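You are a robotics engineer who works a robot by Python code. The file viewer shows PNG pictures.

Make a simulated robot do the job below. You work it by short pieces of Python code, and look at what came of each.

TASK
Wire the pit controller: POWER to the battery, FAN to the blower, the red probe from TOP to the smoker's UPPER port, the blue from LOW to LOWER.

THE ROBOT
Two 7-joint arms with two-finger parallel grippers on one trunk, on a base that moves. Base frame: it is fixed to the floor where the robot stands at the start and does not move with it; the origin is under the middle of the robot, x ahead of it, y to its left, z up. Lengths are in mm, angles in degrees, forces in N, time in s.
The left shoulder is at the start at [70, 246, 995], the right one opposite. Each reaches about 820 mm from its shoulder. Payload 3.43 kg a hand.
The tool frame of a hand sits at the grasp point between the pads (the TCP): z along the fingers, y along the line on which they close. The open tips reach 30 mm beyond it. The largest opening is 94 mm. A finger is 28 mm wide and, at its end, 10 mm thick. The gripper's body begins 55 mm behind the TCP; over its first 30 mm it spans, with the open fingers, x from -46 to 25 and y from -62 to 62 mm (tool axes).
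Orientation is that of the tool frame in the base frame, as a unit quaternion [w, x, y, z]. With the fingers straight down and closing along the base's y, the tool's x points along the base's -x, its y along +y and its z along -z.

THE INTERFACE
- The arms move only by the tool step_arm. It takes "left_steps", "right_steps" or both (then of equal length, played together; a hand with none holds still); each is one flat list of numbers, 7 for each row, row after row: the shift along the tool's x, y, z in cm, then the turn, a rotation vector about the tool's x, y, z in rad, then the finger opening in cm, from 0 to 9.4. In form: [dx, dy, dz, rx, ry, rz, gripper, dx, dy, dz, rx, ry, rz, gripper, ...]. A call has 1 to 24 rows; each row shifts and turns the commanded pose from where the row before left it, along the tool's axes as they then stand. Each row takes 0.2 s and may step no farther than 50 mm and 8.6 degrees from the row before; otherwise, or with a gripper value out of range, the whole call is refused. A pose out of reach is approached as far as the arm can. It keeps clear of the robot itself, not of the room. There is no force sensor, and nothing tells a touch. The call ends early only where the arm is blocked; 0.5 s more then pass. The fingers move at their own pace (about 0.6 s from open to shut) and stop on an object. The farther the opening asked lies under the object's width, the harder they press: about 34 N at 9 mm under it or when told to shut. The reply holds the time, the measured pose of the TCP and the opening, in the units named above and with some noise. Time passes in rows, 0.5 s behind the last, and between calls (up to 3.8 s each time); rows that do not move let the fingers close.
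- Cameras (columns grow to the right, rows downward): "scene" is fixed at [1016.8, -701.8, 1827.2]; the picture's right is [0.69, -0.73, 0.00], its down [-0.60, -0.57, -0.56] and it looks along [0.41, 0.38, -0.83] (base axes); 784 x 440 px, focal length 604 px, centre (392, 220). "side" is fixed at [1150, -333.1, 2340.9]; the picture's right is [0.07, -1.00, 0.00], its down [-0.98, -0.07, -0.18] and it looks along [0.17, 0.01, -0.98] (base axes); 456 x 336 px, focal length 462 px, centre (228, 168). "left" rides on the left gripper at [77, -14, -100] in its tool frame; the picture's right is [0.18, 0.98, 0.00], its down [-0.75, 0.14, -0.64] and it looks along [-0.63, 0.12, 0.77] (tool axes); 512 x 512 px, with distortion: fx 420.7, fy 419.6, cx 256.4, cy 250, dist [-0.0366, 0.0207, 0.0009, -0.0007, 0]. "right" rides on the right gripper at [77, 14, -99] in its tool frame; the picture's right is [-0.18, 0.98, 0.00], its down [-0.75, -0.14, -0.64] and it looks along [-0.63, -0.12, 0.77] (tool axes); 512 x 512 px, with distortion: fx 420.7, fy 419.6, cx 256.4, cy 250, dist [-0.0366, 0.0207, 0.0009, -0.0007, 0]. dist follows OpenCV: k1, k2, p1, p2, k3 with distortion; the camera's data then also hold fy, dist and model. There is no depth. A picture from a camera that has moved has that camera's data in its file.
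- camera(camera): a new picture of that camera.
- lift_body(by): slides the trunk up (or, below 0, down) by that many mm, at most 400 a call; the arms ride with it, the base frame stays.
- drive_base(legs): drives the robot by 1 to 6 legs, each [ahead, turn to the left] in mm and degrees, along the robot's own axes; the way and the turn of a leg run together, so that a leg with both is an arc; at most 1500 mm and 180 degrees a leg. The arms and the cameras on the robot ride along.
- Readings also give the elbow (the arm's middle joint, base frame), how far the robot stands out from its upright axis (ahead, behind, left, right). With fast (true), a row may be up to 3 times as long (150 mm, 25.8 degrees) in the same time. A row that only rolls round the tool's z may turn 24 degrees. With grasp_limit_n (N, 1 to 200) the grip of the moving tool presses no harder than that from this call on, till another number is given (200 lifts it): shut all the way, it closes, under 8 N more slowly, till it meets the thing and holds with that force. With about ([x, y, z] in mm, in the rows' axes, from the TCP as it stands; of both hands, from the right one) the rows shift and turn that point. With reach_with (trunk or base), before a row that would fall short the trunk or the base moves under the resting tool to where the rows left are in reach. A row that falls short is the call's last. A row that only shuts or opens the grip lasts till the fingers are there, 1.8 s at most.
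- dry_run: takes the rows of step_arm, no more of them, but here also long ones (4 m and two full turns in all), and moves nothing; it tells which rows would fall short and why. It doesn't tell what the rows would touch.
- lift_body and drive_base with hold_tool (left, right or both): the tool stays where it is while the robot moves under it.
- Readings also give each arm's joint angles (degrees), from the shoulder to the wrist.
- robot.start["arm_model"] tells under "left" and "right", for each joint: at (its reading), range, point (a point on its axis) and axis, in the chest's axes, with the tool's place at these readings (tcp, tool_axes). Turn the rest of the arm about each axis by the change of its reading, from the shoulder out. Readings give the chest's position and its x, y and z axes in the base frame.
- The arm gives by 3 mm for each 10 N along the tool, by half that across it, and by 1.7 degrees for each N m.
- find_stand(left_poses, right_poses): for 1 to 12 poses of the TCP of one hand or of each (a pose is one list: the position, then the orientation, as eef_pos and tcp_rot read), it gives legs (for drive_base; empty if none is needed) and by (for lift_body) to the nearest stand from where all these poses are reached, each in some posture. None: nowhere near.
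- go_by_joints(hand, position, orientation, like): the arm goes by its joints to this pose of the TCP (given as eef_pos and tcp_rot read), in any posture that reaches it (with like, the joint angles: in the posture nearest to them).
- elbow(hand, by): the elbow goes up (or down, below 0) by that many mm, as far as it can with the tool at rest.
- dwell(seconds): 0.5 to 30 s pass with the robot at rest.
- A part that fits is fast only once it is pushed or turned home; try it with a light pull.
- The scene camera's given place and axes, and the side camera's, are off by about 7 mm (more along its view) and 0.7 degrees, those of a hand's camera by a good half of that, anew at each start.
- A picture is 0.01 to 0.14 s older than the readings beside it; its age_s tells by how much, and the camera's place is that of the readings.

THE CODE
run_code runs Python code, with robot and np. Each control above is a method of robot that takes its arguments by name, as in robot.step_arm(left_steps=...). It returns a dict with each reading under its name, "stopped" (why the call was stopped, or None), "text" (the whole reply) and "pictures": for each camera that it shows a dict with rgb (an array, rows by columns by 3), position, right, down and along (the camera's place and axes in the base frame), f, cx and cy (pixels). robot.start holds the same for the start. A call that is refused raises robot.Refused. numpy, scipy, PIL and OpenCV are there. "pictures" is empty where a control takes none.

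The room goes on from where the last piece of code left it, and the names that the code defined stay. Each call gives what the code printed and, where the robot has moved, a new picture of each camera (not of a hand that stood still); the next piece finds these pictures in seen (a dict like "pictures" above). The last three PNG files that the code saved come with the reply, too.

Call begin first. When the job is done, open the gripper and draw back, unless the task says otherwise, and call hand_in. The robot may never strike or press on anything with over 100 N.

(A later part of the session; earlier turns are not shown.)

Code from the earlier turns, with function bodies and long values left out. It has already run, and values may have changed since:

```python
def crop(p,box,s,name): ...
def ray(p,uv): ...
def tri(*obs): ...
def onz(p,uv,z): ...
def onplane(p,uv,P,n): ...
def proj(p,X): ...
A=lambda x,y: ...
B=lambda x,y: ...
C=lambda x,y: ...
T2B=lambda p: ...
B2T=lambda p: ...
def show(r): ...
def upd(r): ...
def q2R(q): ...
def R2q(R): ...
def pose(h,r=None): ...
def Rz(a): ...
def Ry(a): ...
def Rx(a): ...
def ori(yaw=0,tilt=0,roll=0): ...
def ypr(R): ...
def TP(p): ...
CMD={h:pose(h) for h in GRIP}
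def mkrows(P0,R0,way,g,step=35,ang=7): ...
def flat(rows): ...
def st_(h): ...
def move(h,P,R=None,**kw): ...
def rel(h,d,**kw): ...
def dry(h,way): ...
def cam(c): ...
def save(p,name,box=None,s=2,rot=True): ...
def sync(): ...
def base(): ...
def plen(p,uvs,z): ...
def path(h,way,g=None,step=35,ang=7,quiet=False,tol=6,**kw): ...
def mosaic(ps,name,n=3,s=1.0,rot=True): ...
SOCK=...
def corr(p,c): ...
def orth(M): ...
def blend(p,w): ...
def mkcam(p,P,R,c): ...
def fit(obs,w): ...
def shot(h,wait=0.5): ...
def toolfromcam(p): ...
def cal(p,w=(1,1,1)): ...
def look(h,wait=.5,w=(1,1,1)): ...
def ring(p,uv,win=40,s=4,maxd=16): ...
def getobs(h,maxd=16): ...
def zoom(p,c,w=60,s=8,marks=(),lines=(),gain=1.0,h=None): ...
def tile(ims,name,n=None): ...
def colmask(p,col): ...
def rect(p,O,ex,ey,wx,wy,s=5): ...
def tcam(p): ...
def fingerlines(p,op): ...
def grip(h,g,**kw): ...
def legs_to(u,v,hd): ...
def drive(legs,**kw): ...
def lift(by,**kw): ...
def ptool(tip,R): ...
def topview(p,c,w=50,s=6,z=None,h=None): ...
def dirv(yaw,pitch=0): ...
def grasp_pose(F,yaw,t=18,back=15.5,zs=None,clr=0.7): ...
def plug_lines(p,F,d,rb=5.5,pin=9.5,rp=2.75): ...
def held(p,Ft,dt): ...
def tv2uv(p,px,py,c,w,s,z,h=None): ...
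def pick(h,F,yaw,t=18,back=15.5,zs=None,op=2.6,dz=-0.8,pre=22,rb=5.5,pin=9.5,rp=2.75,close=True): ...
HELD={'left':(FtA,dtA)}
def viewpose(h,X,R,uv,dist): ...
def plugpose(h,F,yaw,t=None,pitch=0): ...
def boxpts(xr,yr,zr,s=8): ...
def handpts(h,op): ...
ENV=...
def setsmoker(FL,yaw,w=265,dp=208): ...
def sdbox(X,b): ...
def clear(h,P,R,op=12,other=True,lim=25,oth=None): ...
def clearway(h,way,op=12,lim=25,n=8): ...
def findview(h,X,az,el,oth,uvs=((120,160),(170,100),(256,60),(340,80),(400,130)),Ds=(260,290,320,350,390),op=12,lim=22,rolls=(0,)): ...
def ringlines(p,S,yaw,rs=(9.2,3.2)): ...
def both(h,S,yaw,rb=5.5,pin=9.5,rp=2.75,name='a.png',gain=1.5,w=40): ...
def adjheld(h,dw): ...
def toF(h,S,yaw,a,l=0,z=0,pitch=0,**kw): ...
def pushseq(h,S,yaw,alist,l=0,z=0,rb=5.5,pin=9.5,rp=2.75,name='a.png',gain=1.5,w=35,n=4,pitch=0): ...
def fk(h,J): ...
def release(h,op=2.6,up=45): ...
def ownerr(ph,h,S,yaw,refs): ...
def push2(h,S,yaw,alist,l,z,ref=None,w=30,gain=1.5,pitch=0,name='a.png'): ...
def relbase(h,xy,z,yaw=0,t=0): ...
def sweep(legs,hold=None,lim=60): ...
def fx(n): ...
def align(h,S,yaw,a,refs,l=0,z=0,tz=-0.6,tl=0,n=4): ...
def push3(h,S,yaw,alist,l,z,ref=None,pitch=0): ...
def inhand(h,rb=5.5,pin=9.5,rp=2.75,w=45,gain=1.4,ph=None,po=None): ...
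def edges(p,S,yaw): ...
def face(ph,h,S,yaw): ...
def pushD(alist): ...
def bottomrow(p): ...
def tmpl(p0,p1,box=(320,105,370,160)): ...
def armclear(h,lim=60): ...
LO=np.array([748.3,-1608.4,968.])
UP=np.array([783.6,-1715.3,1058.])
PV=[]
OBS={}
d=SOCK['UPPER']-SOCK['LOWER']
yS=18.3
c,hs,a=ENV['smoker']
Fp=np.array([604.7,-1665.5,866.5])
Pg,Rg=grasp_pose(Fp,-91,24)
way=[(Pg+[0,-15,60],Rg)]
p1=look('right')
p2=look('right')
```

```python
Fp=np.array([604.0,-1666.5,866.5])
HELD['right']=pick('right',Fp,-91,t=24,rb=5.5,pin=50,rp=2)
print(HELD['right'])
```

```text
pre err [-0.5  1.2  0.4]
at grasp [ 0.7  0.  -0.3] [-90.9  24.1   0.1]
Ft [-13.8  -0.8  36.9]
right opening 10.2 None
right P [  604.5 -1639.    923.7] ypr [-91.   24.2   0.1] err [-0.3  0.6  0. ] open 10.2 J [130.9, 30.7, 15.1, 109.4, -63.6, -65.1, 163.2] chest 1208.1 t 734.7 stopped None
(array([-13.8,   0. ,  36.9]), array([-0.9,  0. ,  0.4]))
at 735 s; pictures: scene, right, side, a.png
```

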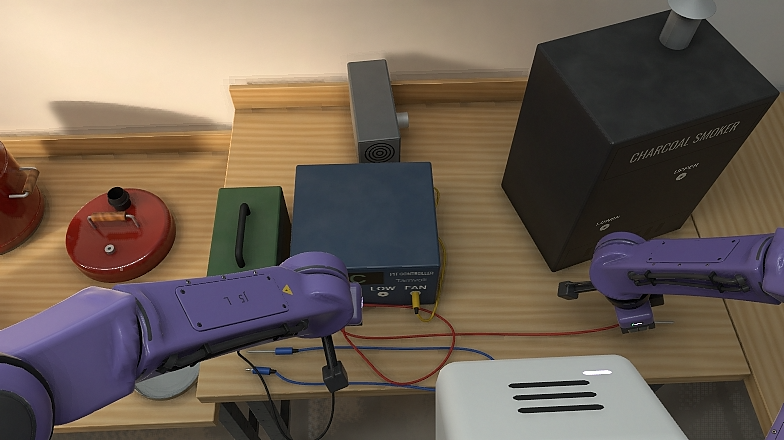

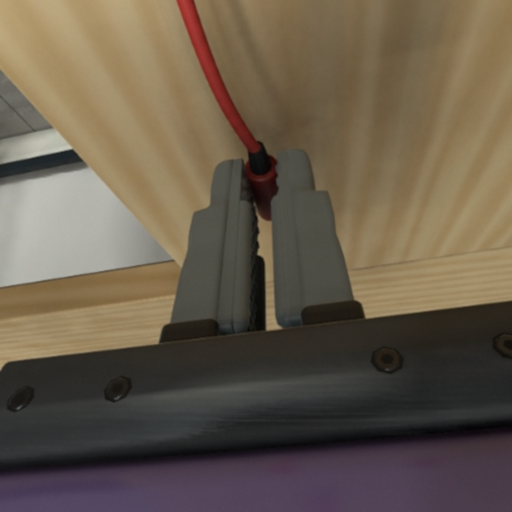

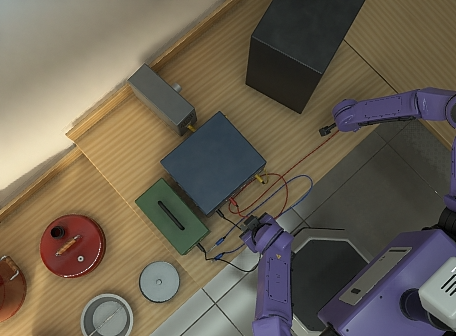

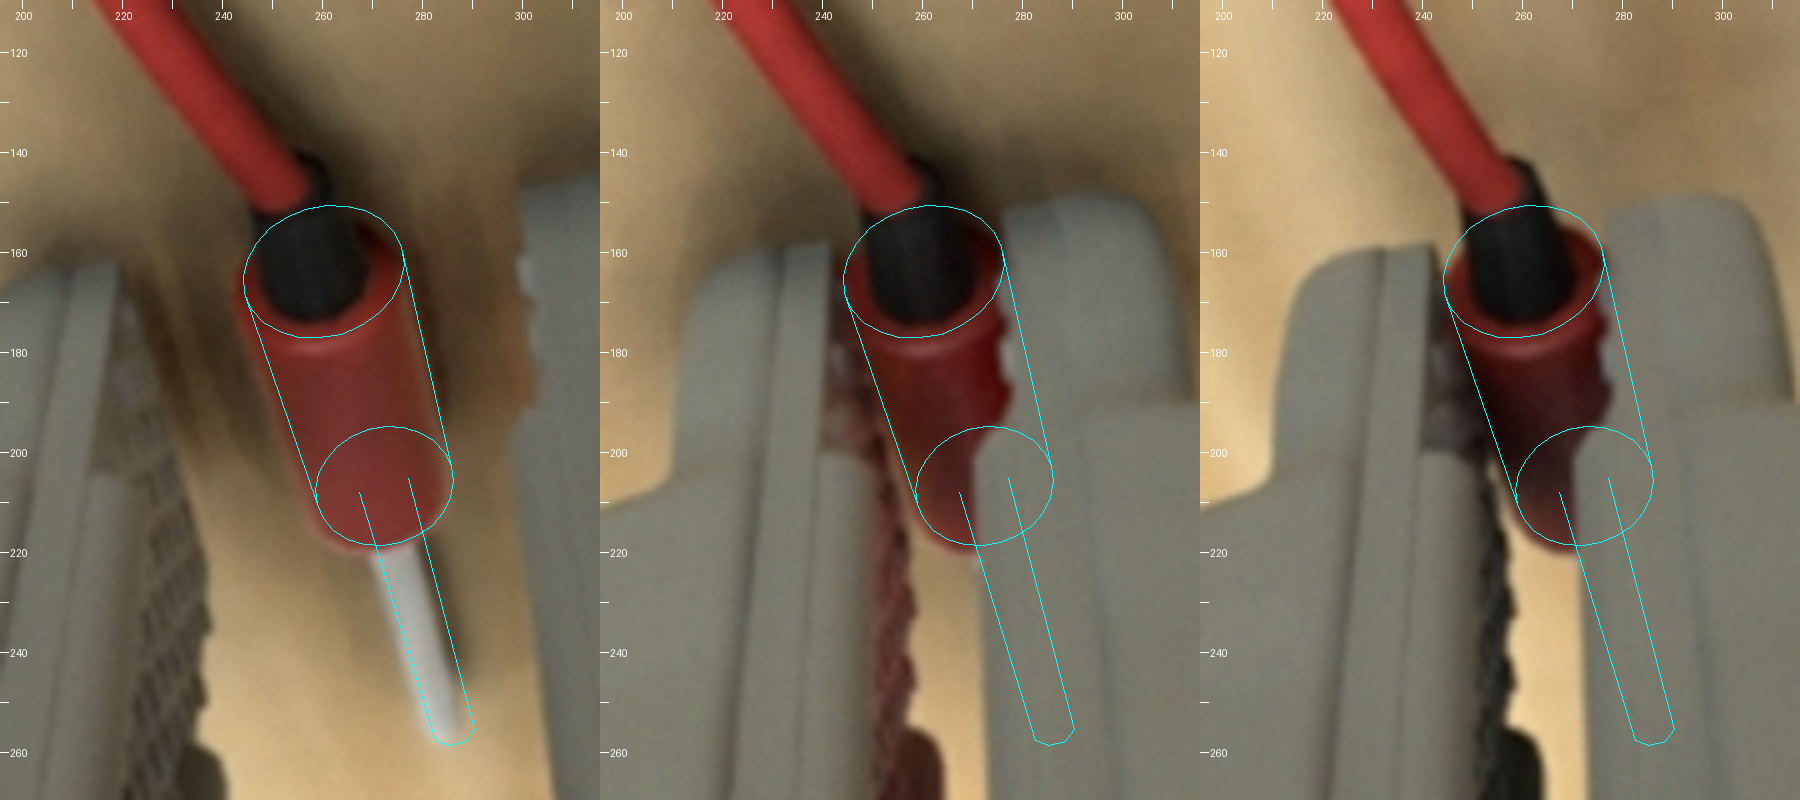

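```python
S=SOCK['UPPER'];Pp,Rp=plugpose('right',S-dirv(yS)*85,yS)
way=[(np.array([595,-1640,980.]),ori(-80,24)),(np.array([600,-1680,1040.]),ori(-30,24)),(Pp,Rp)]
print(Pp,clearway('right',way,lim=40));dry('right',way)
path('right',way,step=18);armclear('right')
oth=plugpose('right',S,yS);print('at home',clear('right',*oth,lim=30))
for az,el in((-65,-10),(-55,-10),(-60,-20),(-60,0),(-50,-5)):
    print(az,el,findview('left',S-dirv(yS)*25,az,el,plugpose('right',S-dirv(yS)*52,yS),uvs=((392,160),(340,100),(256,60),(170,80),(120,130)),Ds=(230,260,290,320,350),op=26)[:3])
```

```text
[  670.1 -1745.   1098.4] {'finger-table': 36.6}
every row is in reach
right P [  668.9 -1744.8  1099.2] ypr [18.2 24.2  0.1] err [-1.2  0.2  0.8] open 10.2 J [151.8, 80.0, 32.3, 98.0, -55.2, -80.9, 17.7] chest 1207.0 t 739.6 stopped None
right elbow [  264.1 -1817.5  1256.1] {}
at home {'finger-smoker': 2.8, 'body-smoker': 8.1}
-65 -10 [(320, (392, 160), array([  638.1, -1549.7,  1132.6]), (np.float64(-88.1), np.float64(55.2), 0)), (320, (340, 100), array([  654.6, -1544.2,  1146.7]), (np.float64(-79.8), np.float64(62.0), 0)), (350, (256, 60), array([  663.5, -1507.1,  1158.1]), (np.float64(-68.2), np.float64(65.1), 0))]
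-55 -10 [(290, (392, 160), array([  627.7, -1596.4,  1127.4]), (np.float64(-78.1), np.float64(55.2), 0)), (290, (340, 100), array([  643. , -1588.2,  1141.5]), (np.float64(-69.8), np.float64(62.0), 0)), (290, (256, 60), array([  662.2, -1574.3,  1147.7]), (np.float64(-58.2), np.float64(65.1), 0))]
-60 -20 [(290, (392, 160), array([  642.8, -1597. ,  1153.7]), (np.float64(-84.3), np.float64(44.2), 0)), (320, (340, 100), array([  646.2, -1568.3,  1179.2]), (np.float64(-75.5), np.float64(51.7), 0)), (320, (256, 60), array([  668.5, -1556.6,  1186.3]), (np.float64(-63.4), np.float64(55.1), 0))]
-60 0 [(290, (392, 160), array([  636.8, -1578.6,  1099.2]), (np.float64(-82.7), np.float64(66.0), 0)), (290, (340, 100), array([  651.4, -1569.7,  1111.7]), (np.float64(-74.6), np.float64(72.4), 0)), (320, (256, 60), array([  655. , -1531.3,  1117. ]), (np.float64(-63.2), np.float64(75.1), 0))]
-50 -5 [(260, (256, 60), array([  665.5, -1600.8,  1130. ]), (np.float64(-53.2), np.float64(70.1), 0)), (290, (392, 160), array([  615.7, -1604. ,  1113.5]), (np.float64(-72.8), np.float64(60.6), 0)), (290, (340, 100), array([  629.3, -1593.5,  1126.8]), (np.float64(-64.6), np.float64(67.2), 0))]
at 740 s; pictures: scene, right, side
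```

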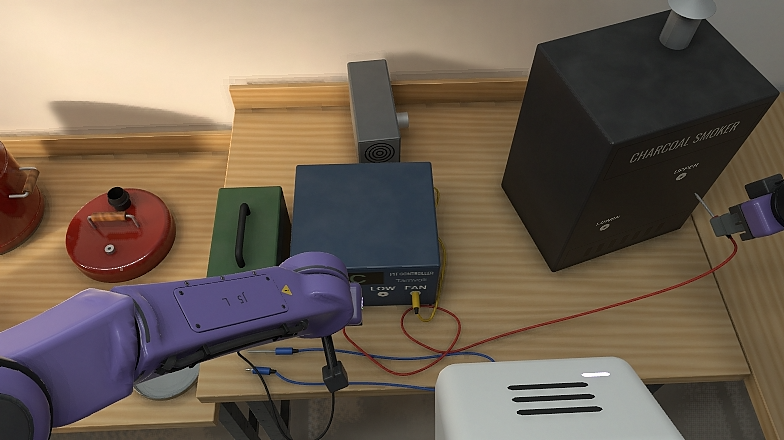

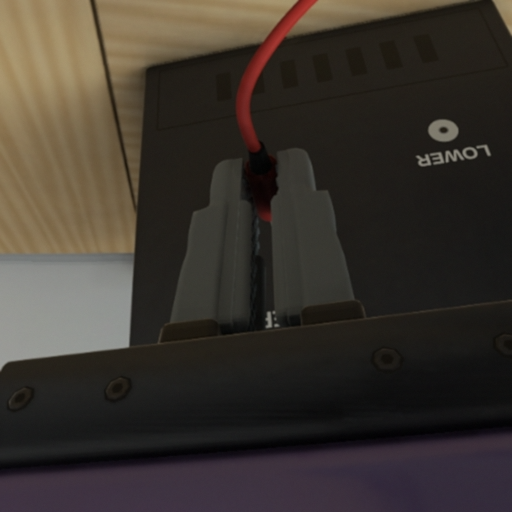

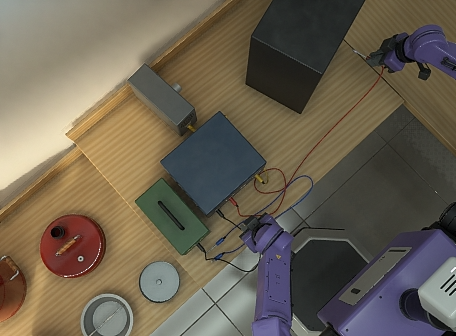

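```python
way=[(np.array([570,-1330,1130.]),ori(-35,40)),(np.array([610,-1500,1145.]),ori(-65,58)),(np.array([643,-1588.2,1141.5]),ori(-69.8,62))]
print(clearway('left',way,op=26,lim=30));dry('left',way)
path('left',way[:2],step=30);armclear('left')
path('left',way[2:],step=20);armclear('left')
toF('right',S,yS,-62,0,0,step=8)
ph,po=both('right',S,yS,5.5,50,2,w=70)
ownerr(ph,'right',S,yS,['LOWER'])
```

```text
{}
every row is in reach
left P [  608.7 -1502.3  1146.7] ypr [-65.   57.9   0.1] err [-1.3 -2.3  1.7] open 26.3 J [132.7, -1.1, 57.6, 97.5, -109.9, -8.8, 73.7] chest 1208.3 t 743.0 stopped None
left elbow [  433.8 -1074.3  1393. ] {}
left P [  644.  -1589.2  1141.2] ypr [-69.9  62.   -0.3] err [ 1.  -1.  -0.3] open 26.3 J [110.6, -10.4, 70.7, 71.6, -75.9, -17.2, 23.9] chest 1209.7 t 745.0 stopped None
left elbow [  475.9 -1123.   1299.3] {}
right P [  691.2 -1736.2  1097.7] ypr [18.2 24.1  0.2] err [-0.7  1.5 -0.7] open 10.2 J [146.9, 73.2, 32.8, 93.9, -52.5, -75.0, 15.0] chest 1209.7 t 746.2 stopped None
F-S (ahead,left,up) [-62.2   1.5   0.3] dir [18.2  0.1] cmd err [-0.7  1.3  0.2]
LOWER ring offset [-0.  -1.1 -0.2] -> F-S [-62.2   2.6   0.4]
at 747 s; pictures: scene, right, left, side, a.png
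```

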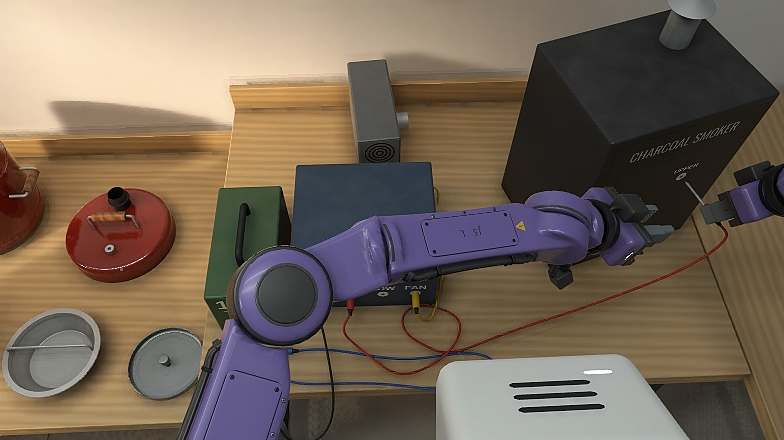

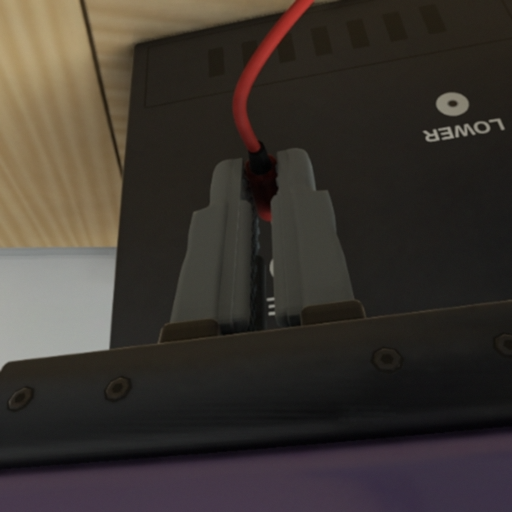

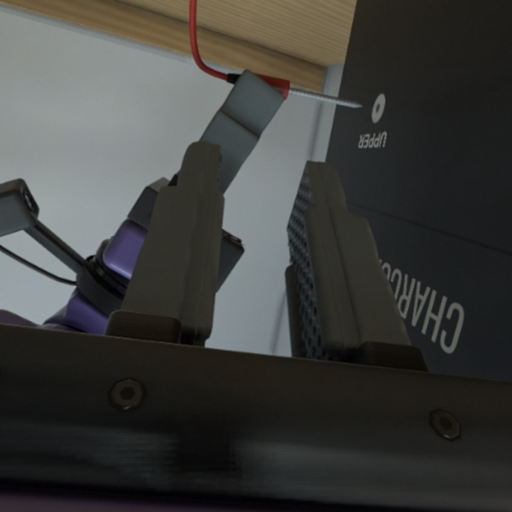

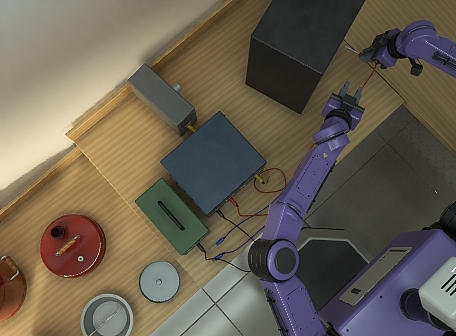

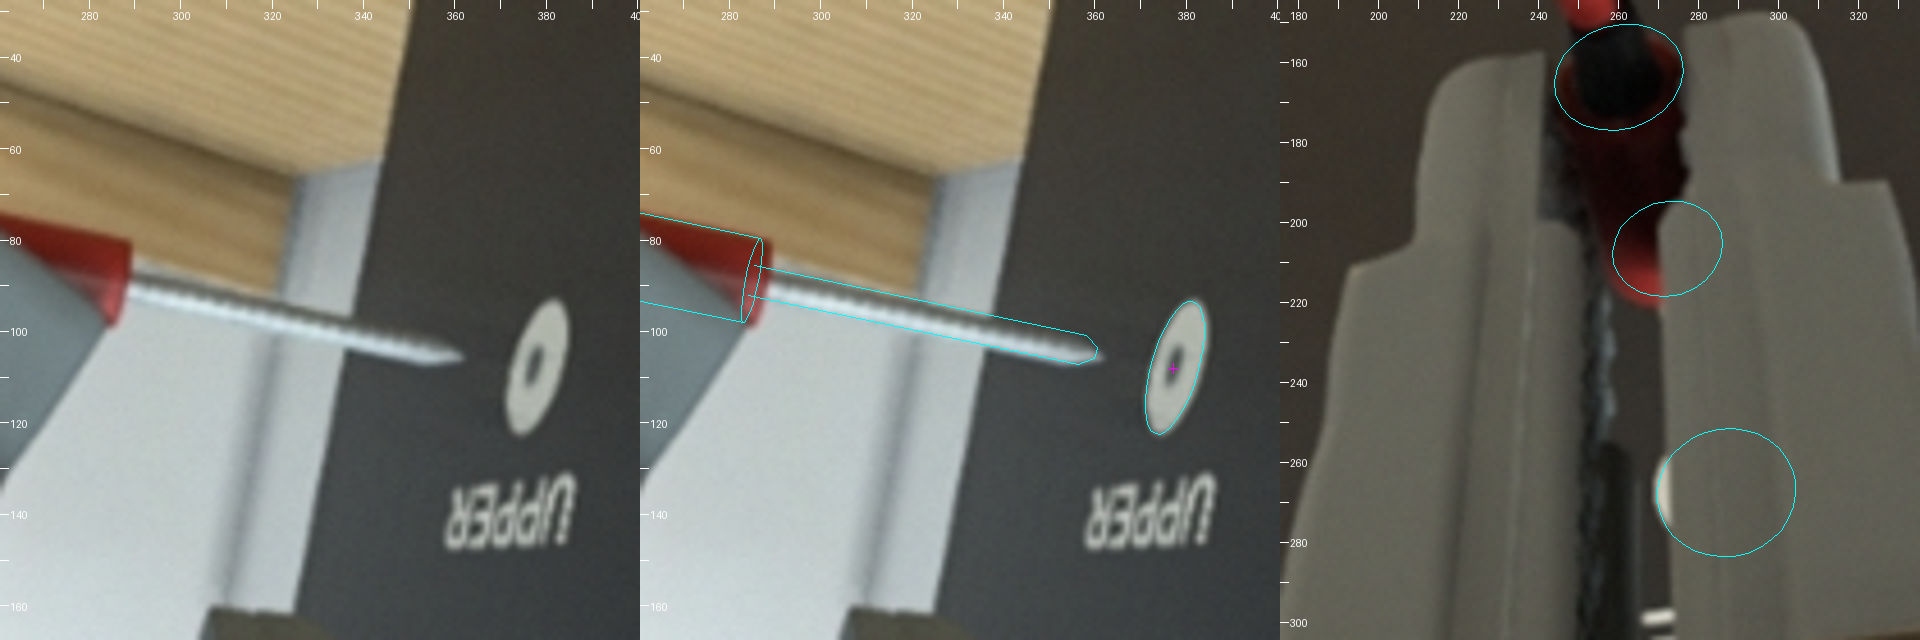

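```python
adjheld('right',dirv(yS)*1.2+[0,0,0.5])
l,z=-2.0,-0.3
toF('right',S,yS,-53,l,z,step=4)
ph,po=both('right',S,yS,5.5,50,2,w=60)
ownerr(ph,'right',S,yS,['LOWER'])
F,d=held(ph,*HELD['right'])
tile([zoom(po,proj(po,S),25,14,gain=1.4),zoom(ph,proj(ph,S),25,14,lines=ringlines(ph,S,yS,(9.2,)),gain=1.4)],'b.png')
```

```text
right P [  699.8 -1736.4  1098.8] ypr [18.2 24.1  0.2] err [-0.2  0.8  1.2] open 10.2 J [145.2, 71.3, 33.2, 92.0, -51.2, -73.7, 13.6] chest 1209.7 t 747.7 stopped None
F-S (ahead,left,up) [-53.3  -1.6   0.3] dir [18.2  0. ] cmd err [-0.4  0.3  0.6]
LOWER ring offset [-0.  -1.8  0.2] -> F-S [-53.3   0.2   0.1]
at 748 s; pictures: scene, right, side, a.png, b.png
```

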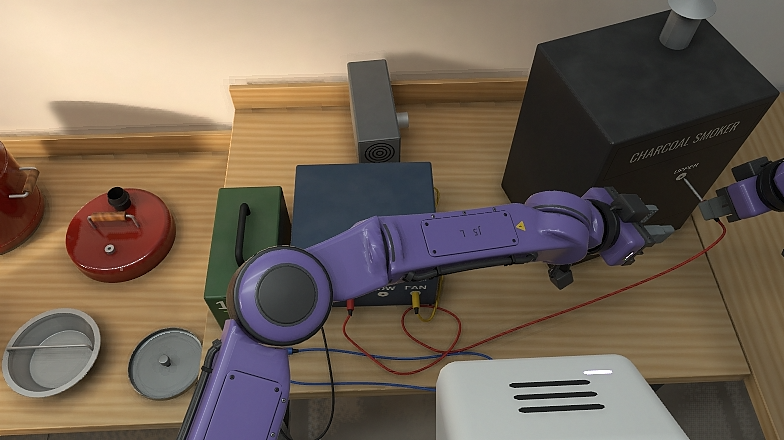

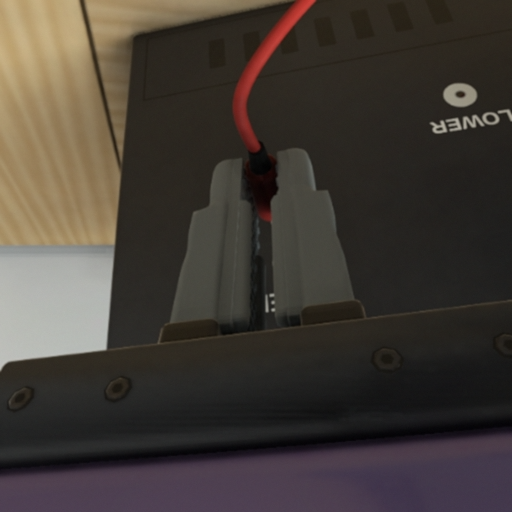

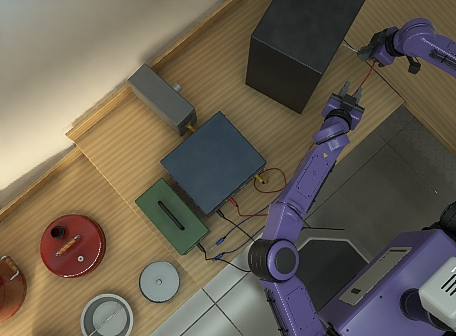

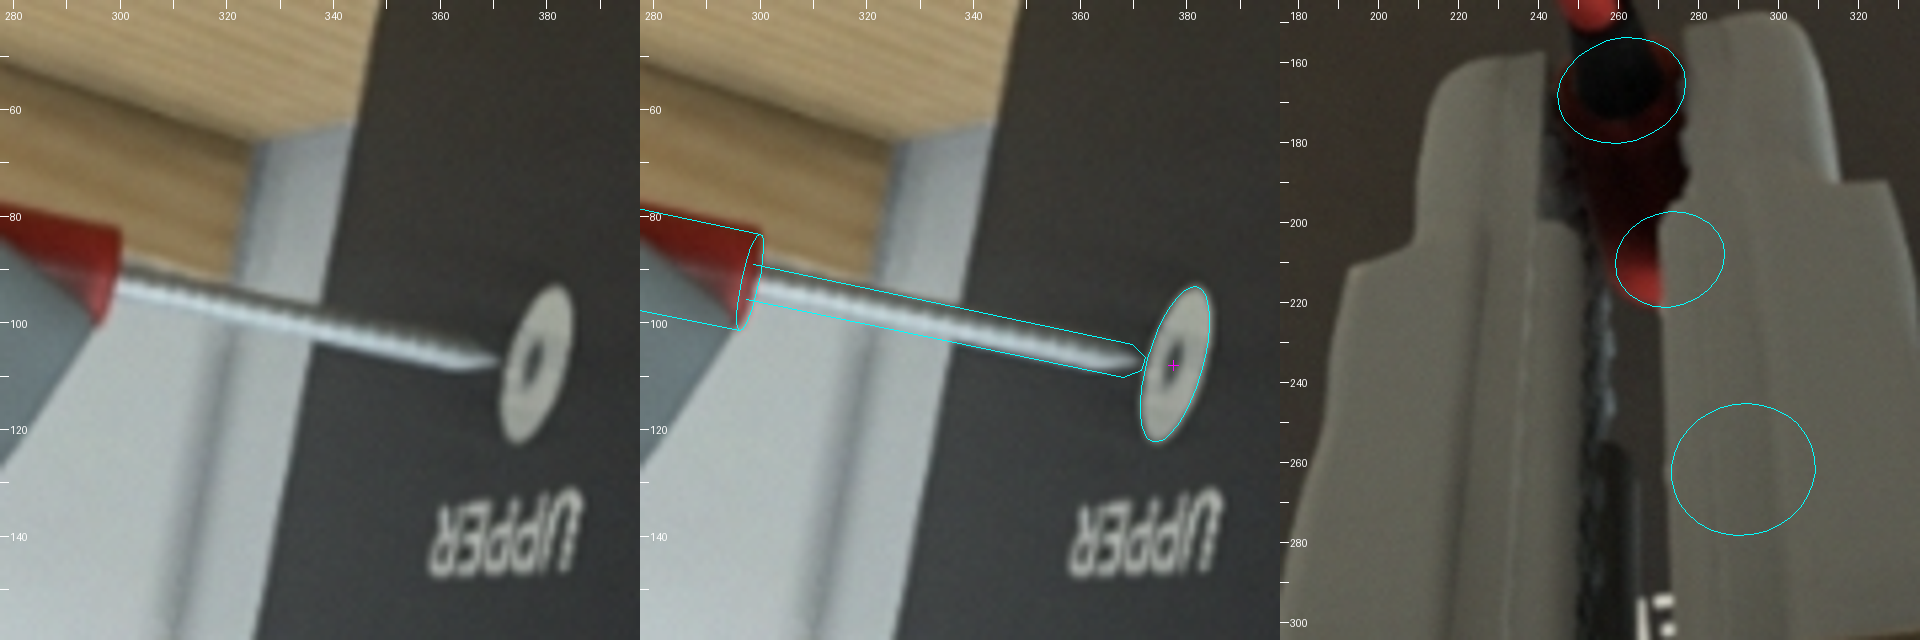

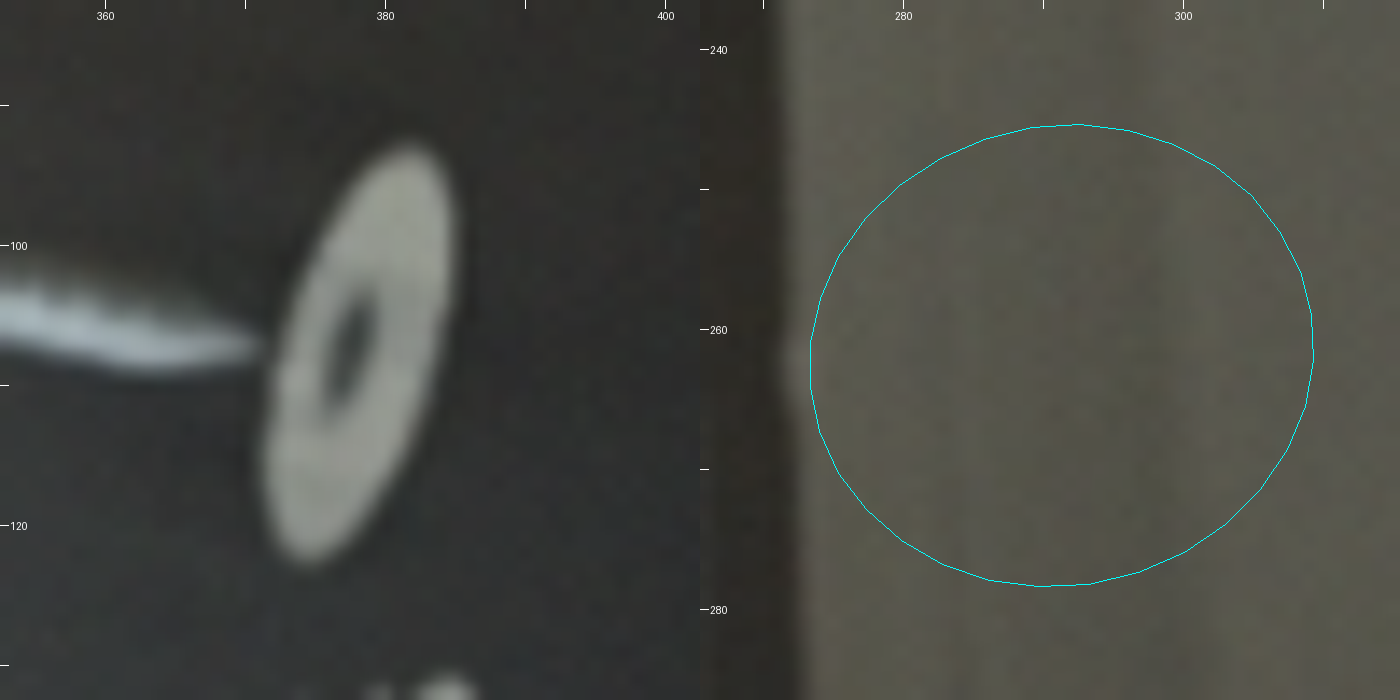

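```python
l,z=-1.6,-0.7
ph=push3('right',S,yS,[-50,-46,-42,-36],l,z,ref='LOWER')
ph,po=both('right',S,yS,5.5,50,2,w=50)
```

```text
cmd -50 lag [-0.2  1.1 -0.1] depth -50.2 ypr [18.2 24.1  0.1] ref px [460.1  91.4] vis depth,lat [-50.9   0.5]
cmd -46 lag [-1.6  2.3  0.8] depth -47.6 ypr [18.3 24.1  0.1] ref px [459.1  88.1] vis depth,lat [-47.9   1.6]
cmd -42 lag [-0.5  2.3  0.8] depth -42.5 ypr [18.3 24.   0.1] ref px [461.   80.9] vis depth,lat [-42.6   1.9]
cmd -36 lag [-0.7  1.7  0.9] depth -36.7 ypr [18.4 24.1  0.1] ref px [464.1  72.1] vis depth,lat [-36.4   1.7]
F-S (ahead,left,up) [-36.4  -0.4  -0.1] dir [18.4  0.1] cmd err [-0.8  0.9  0.6]
at 755 s; pictures: scene, right, side, a.png
```

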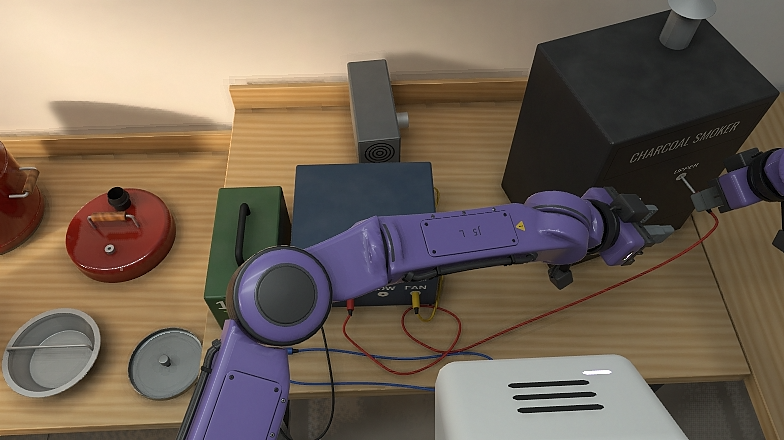

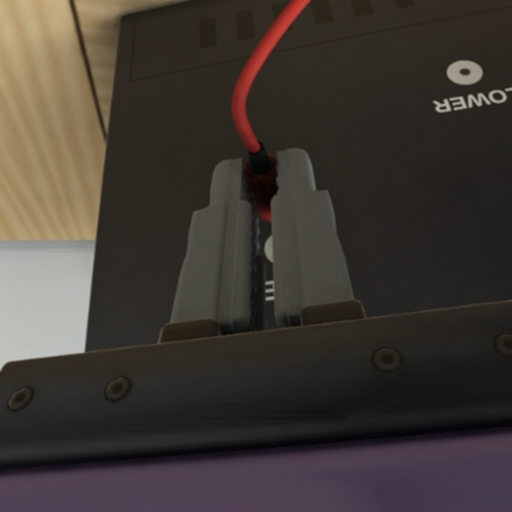

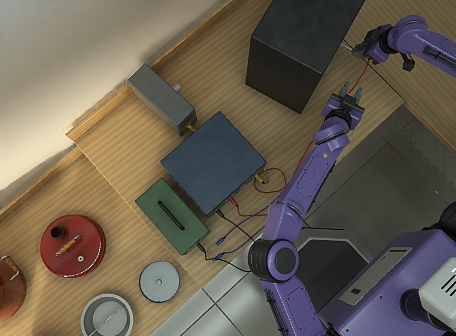

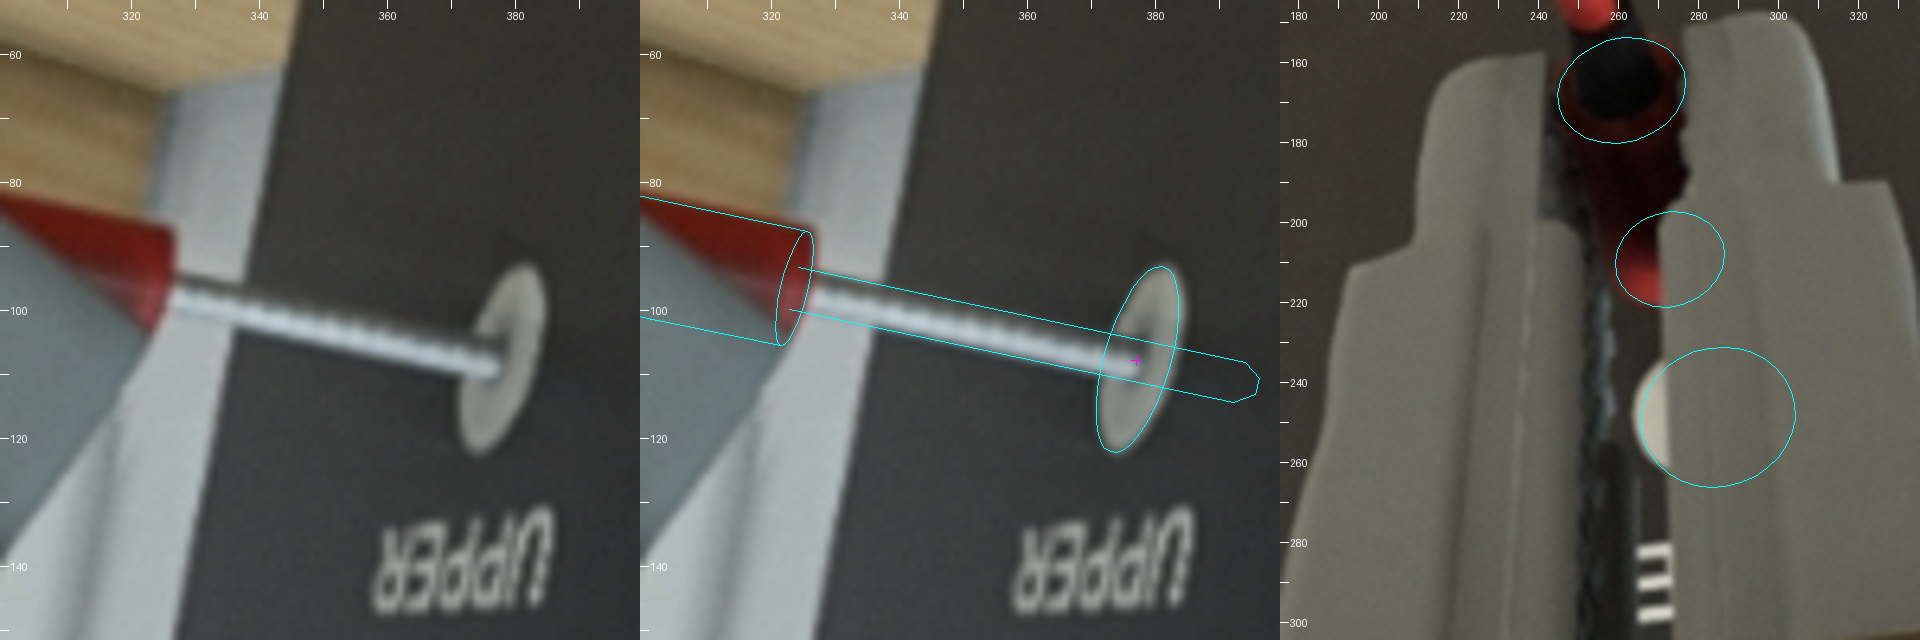

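```python
l,z=-0.7,-0.5
ph=push3('right',S,yS,[-30,-24,-18,-13],l,z,ref='LOWER')
ph,po=both('right',S,yS,5.5,50,2,w=40)
```

```text
cmd -30 lag [-1.8  1.6  0.5] depth -31.8 ypr [18.2 24.1  0.1] ref px [466.9  64. ] vis depth,lat [-31.6   1.6]
cmd -24 lag [-1.2  1.4  0.2] depth -25.2 ypr [18.2 24.   0.1] ref px [469.7  55.6] vis depth,lat [-25.8   1.5]
cmd -18 lag [-3.9  1.1  1.3] depth -21.9 ypr [18.3 23.7  0.1] ref px [470.9  51.2] vis depth,lat [-22.5   1.6]
cmd -13 lag [-7.6  1.   1.3] depth -20.6 ypr [18.3 23.6 -0. ] ref px [472.4  49.5] vis depth,lat [-20.8   1.5]
F-S (ahead,left,up) [-18.2  -0.    0.2] dir [18.3 -0.4] cmd err [-5.  -0.9  0.9]
at 762 s; pictures: scene, right, left, side, a.png
```

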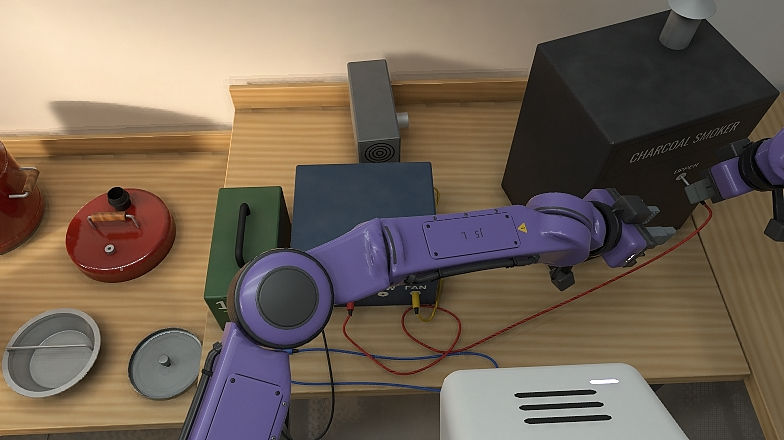

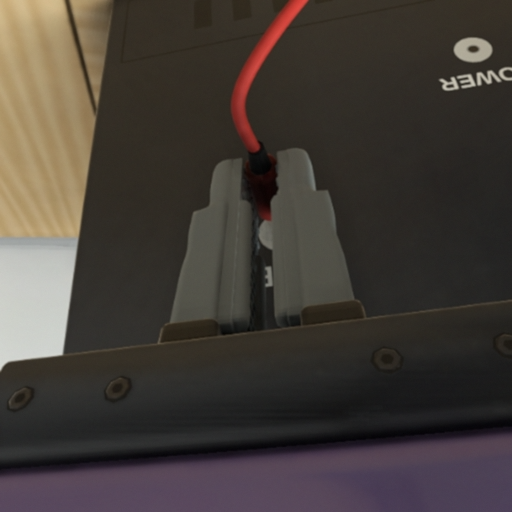

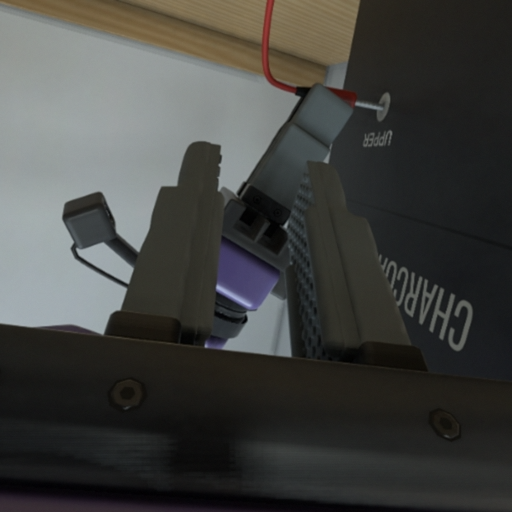

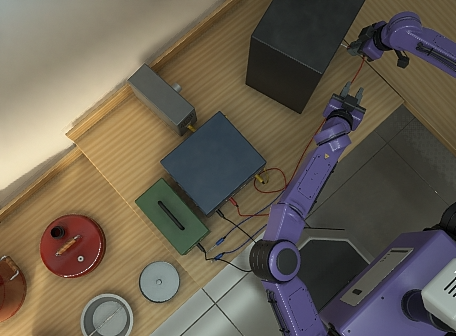

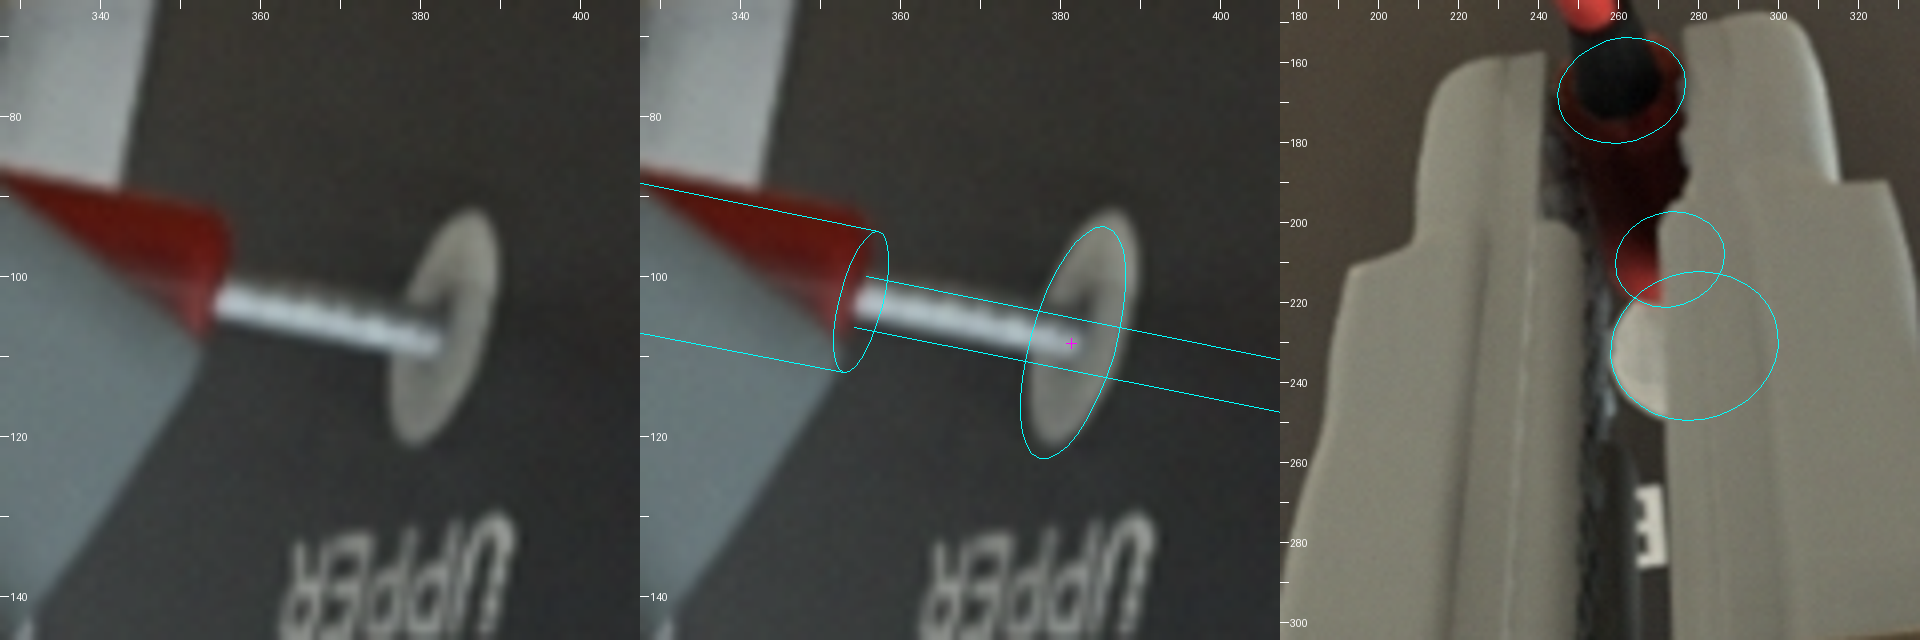

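```python
sc0=fx('scene')
ph=push3('right',S,yS,[-16,-19.5,-16,-13,-12,-11],l,z,ref='LOWER')
sc1=fx('scene');print(tmpl(sc0,sc1,(660,155,710,190)))
ph,po=both('right',S,yS,5.5,50,2,w=40)
```

```text
cmd -16 lag [-3.7  1.2  1.7] depth -19.7 ypr [18.3 23.8 -0. ] ref px [472.9  48.7] vis depth,lat [-21.    1.4]
cmd -19.5 lag [-1.   1.3  0.7] depth -20.5 ypr [18.1 24.   0. ] ref px [473.4  47.5] vis depth,lat [-20.9   1.2]
cmd -16 lag [-4.5  1.4  1.6] depth -20.5 ypr [18.3 23.8  0. ] ref px [472.9  48.4] vis depth,lat [-20.8   1.4]
cmd -13 lag [-5.4  0.2  1.6] depth -18.4 ypr [18.2 23.7 -0. ] ref px [474.1  45.1] vis depth,lat [-18.7   1.4]
cmd -12 lag [-5.6  1.2  1.1] depth -17.6 ypr [18.2 23.7 -0. ] ref px [475.1  42.3] vis depth,lat [-17.1   1.3]
cmd -11 lag [-6.5  1.2  1.1] depth -17.5 ypr [18.2 23.7 -0. ] ref px [475.1  42.3] vis depth,lat [-17.    1.4]
[-0.1  0.1]
F-S (ahead,left,up) [-15.5  -0.    0.1] dir [18.3 -0.3] cmd err [-4.3 -0.7  0.7]
at 770 s; pictures: scene, right, side, a.png
```

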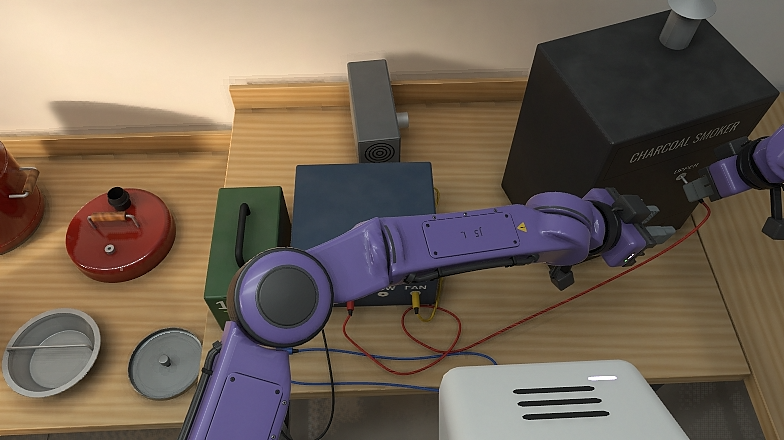

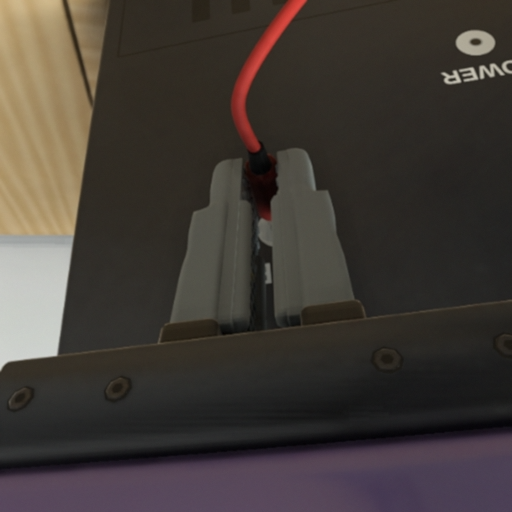

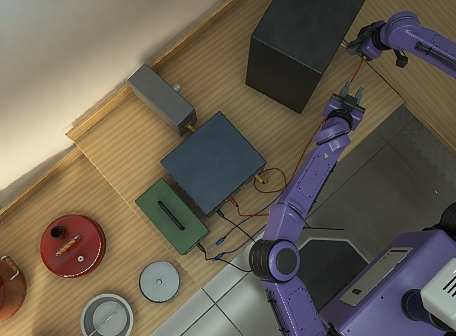

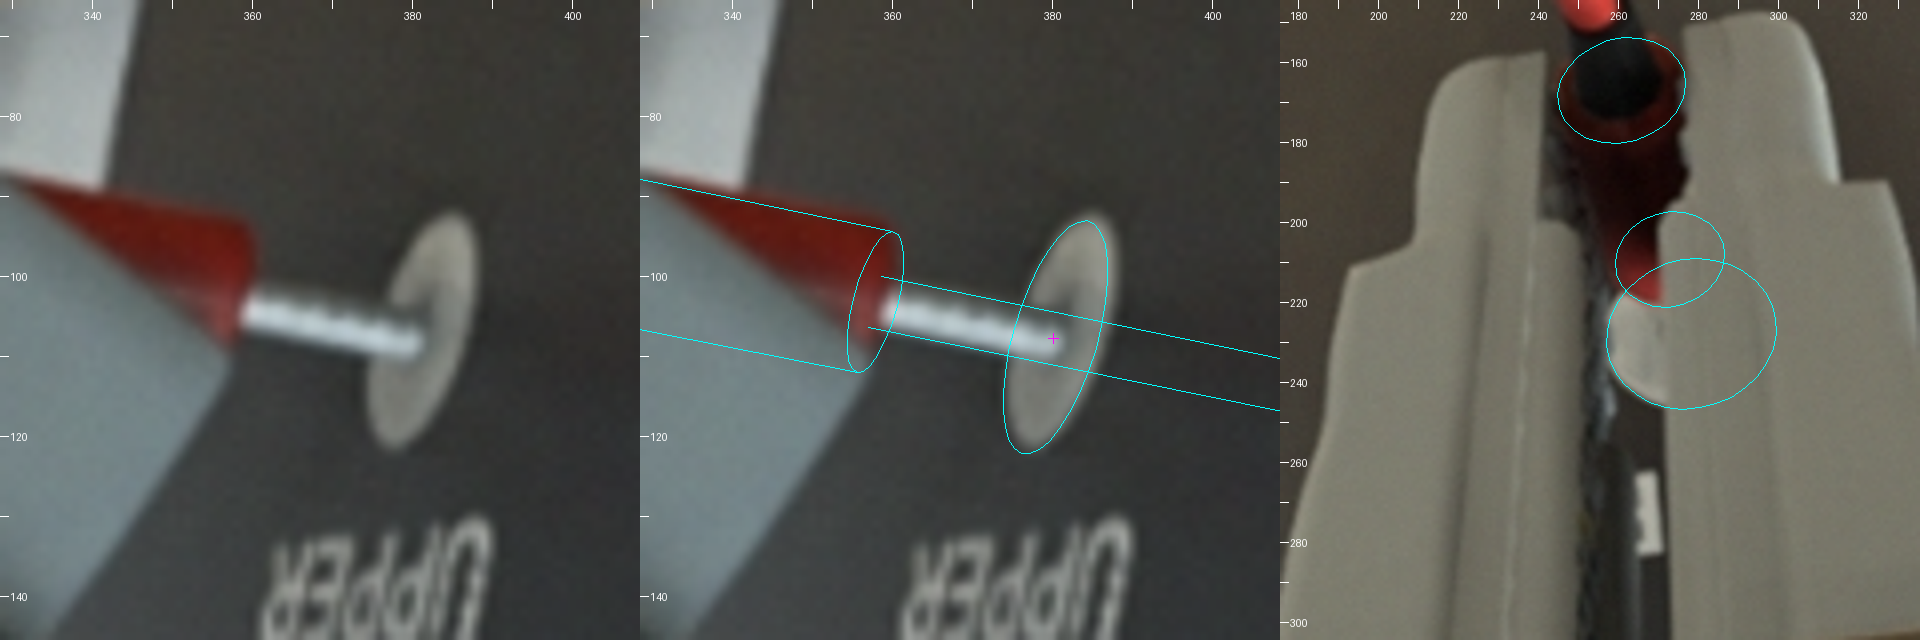

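```python
def feed(h,S,yaw,a0,a1,st,l,z,maxlag=8.5):
    a=a0
    while a<a1-1e-6:
        a=min(a1,a+st);ph=push3(h,S,yaw,[a],l,z,ref=REF)
        lag=-(Rz(yaw).T@(1.5*(ph['Pb']-CMD[h][0])))[0]
        if lag>maxlag: print('lag limit');break
    return a
REF='LOWER'
a=feed('right',S,yS,-11,2,2.6,-0.4,-0.2)
sc1=fx('scene');print(tmpl(sc0,sc1,(590,208,625,238)))
ph,po=both('right',S,yS,5.5,50,2,w=32)
```

```text
cmd -8.4 lag [-6.  -0.   1.3] depth -14.4 ypr [18.2 23.6  0. ] ref px [475.6  39.3] vis depth,lat [-15.2   1.4]
cmd -5.800000000000001 lag [-6.   1.   1.1] depth -11.8 ypr [18.3 23.6  0. ] ref px [477.2  34.8] vis depth,lat [-12.4   1.3]
cmd -3.2000000000000006 lag [-6.3  0.5  1.2] depth -9.5 ypr [18.2 23.6  0. ] ref px [479.   30.1] vis depth,lat [-10.    1.2]
cmd -0.6000000000000005 lag [-6.9  1.2  1.3] depth -7.5 ypr [18.2 23.6 -0. ] ref px [480.7  24.8] vis depth,lat [-7.1  1.4]
cmd 1.9999999999999996 lag [-6.1  0.5  0.7] depth -4.1 ypr [18.2 23.6 -0. ] ref px [481.9  20.5] vis depth,lat [-4.9  1.4]
[-0.2 -0.3]
F-S (ahead,left,up) [-2.2 -0.1  0. ] dir [18.2 -0.4] cmd err [-4.  -1.   0.4]
at 777 s; pictures: scene, right, side, a.png
```

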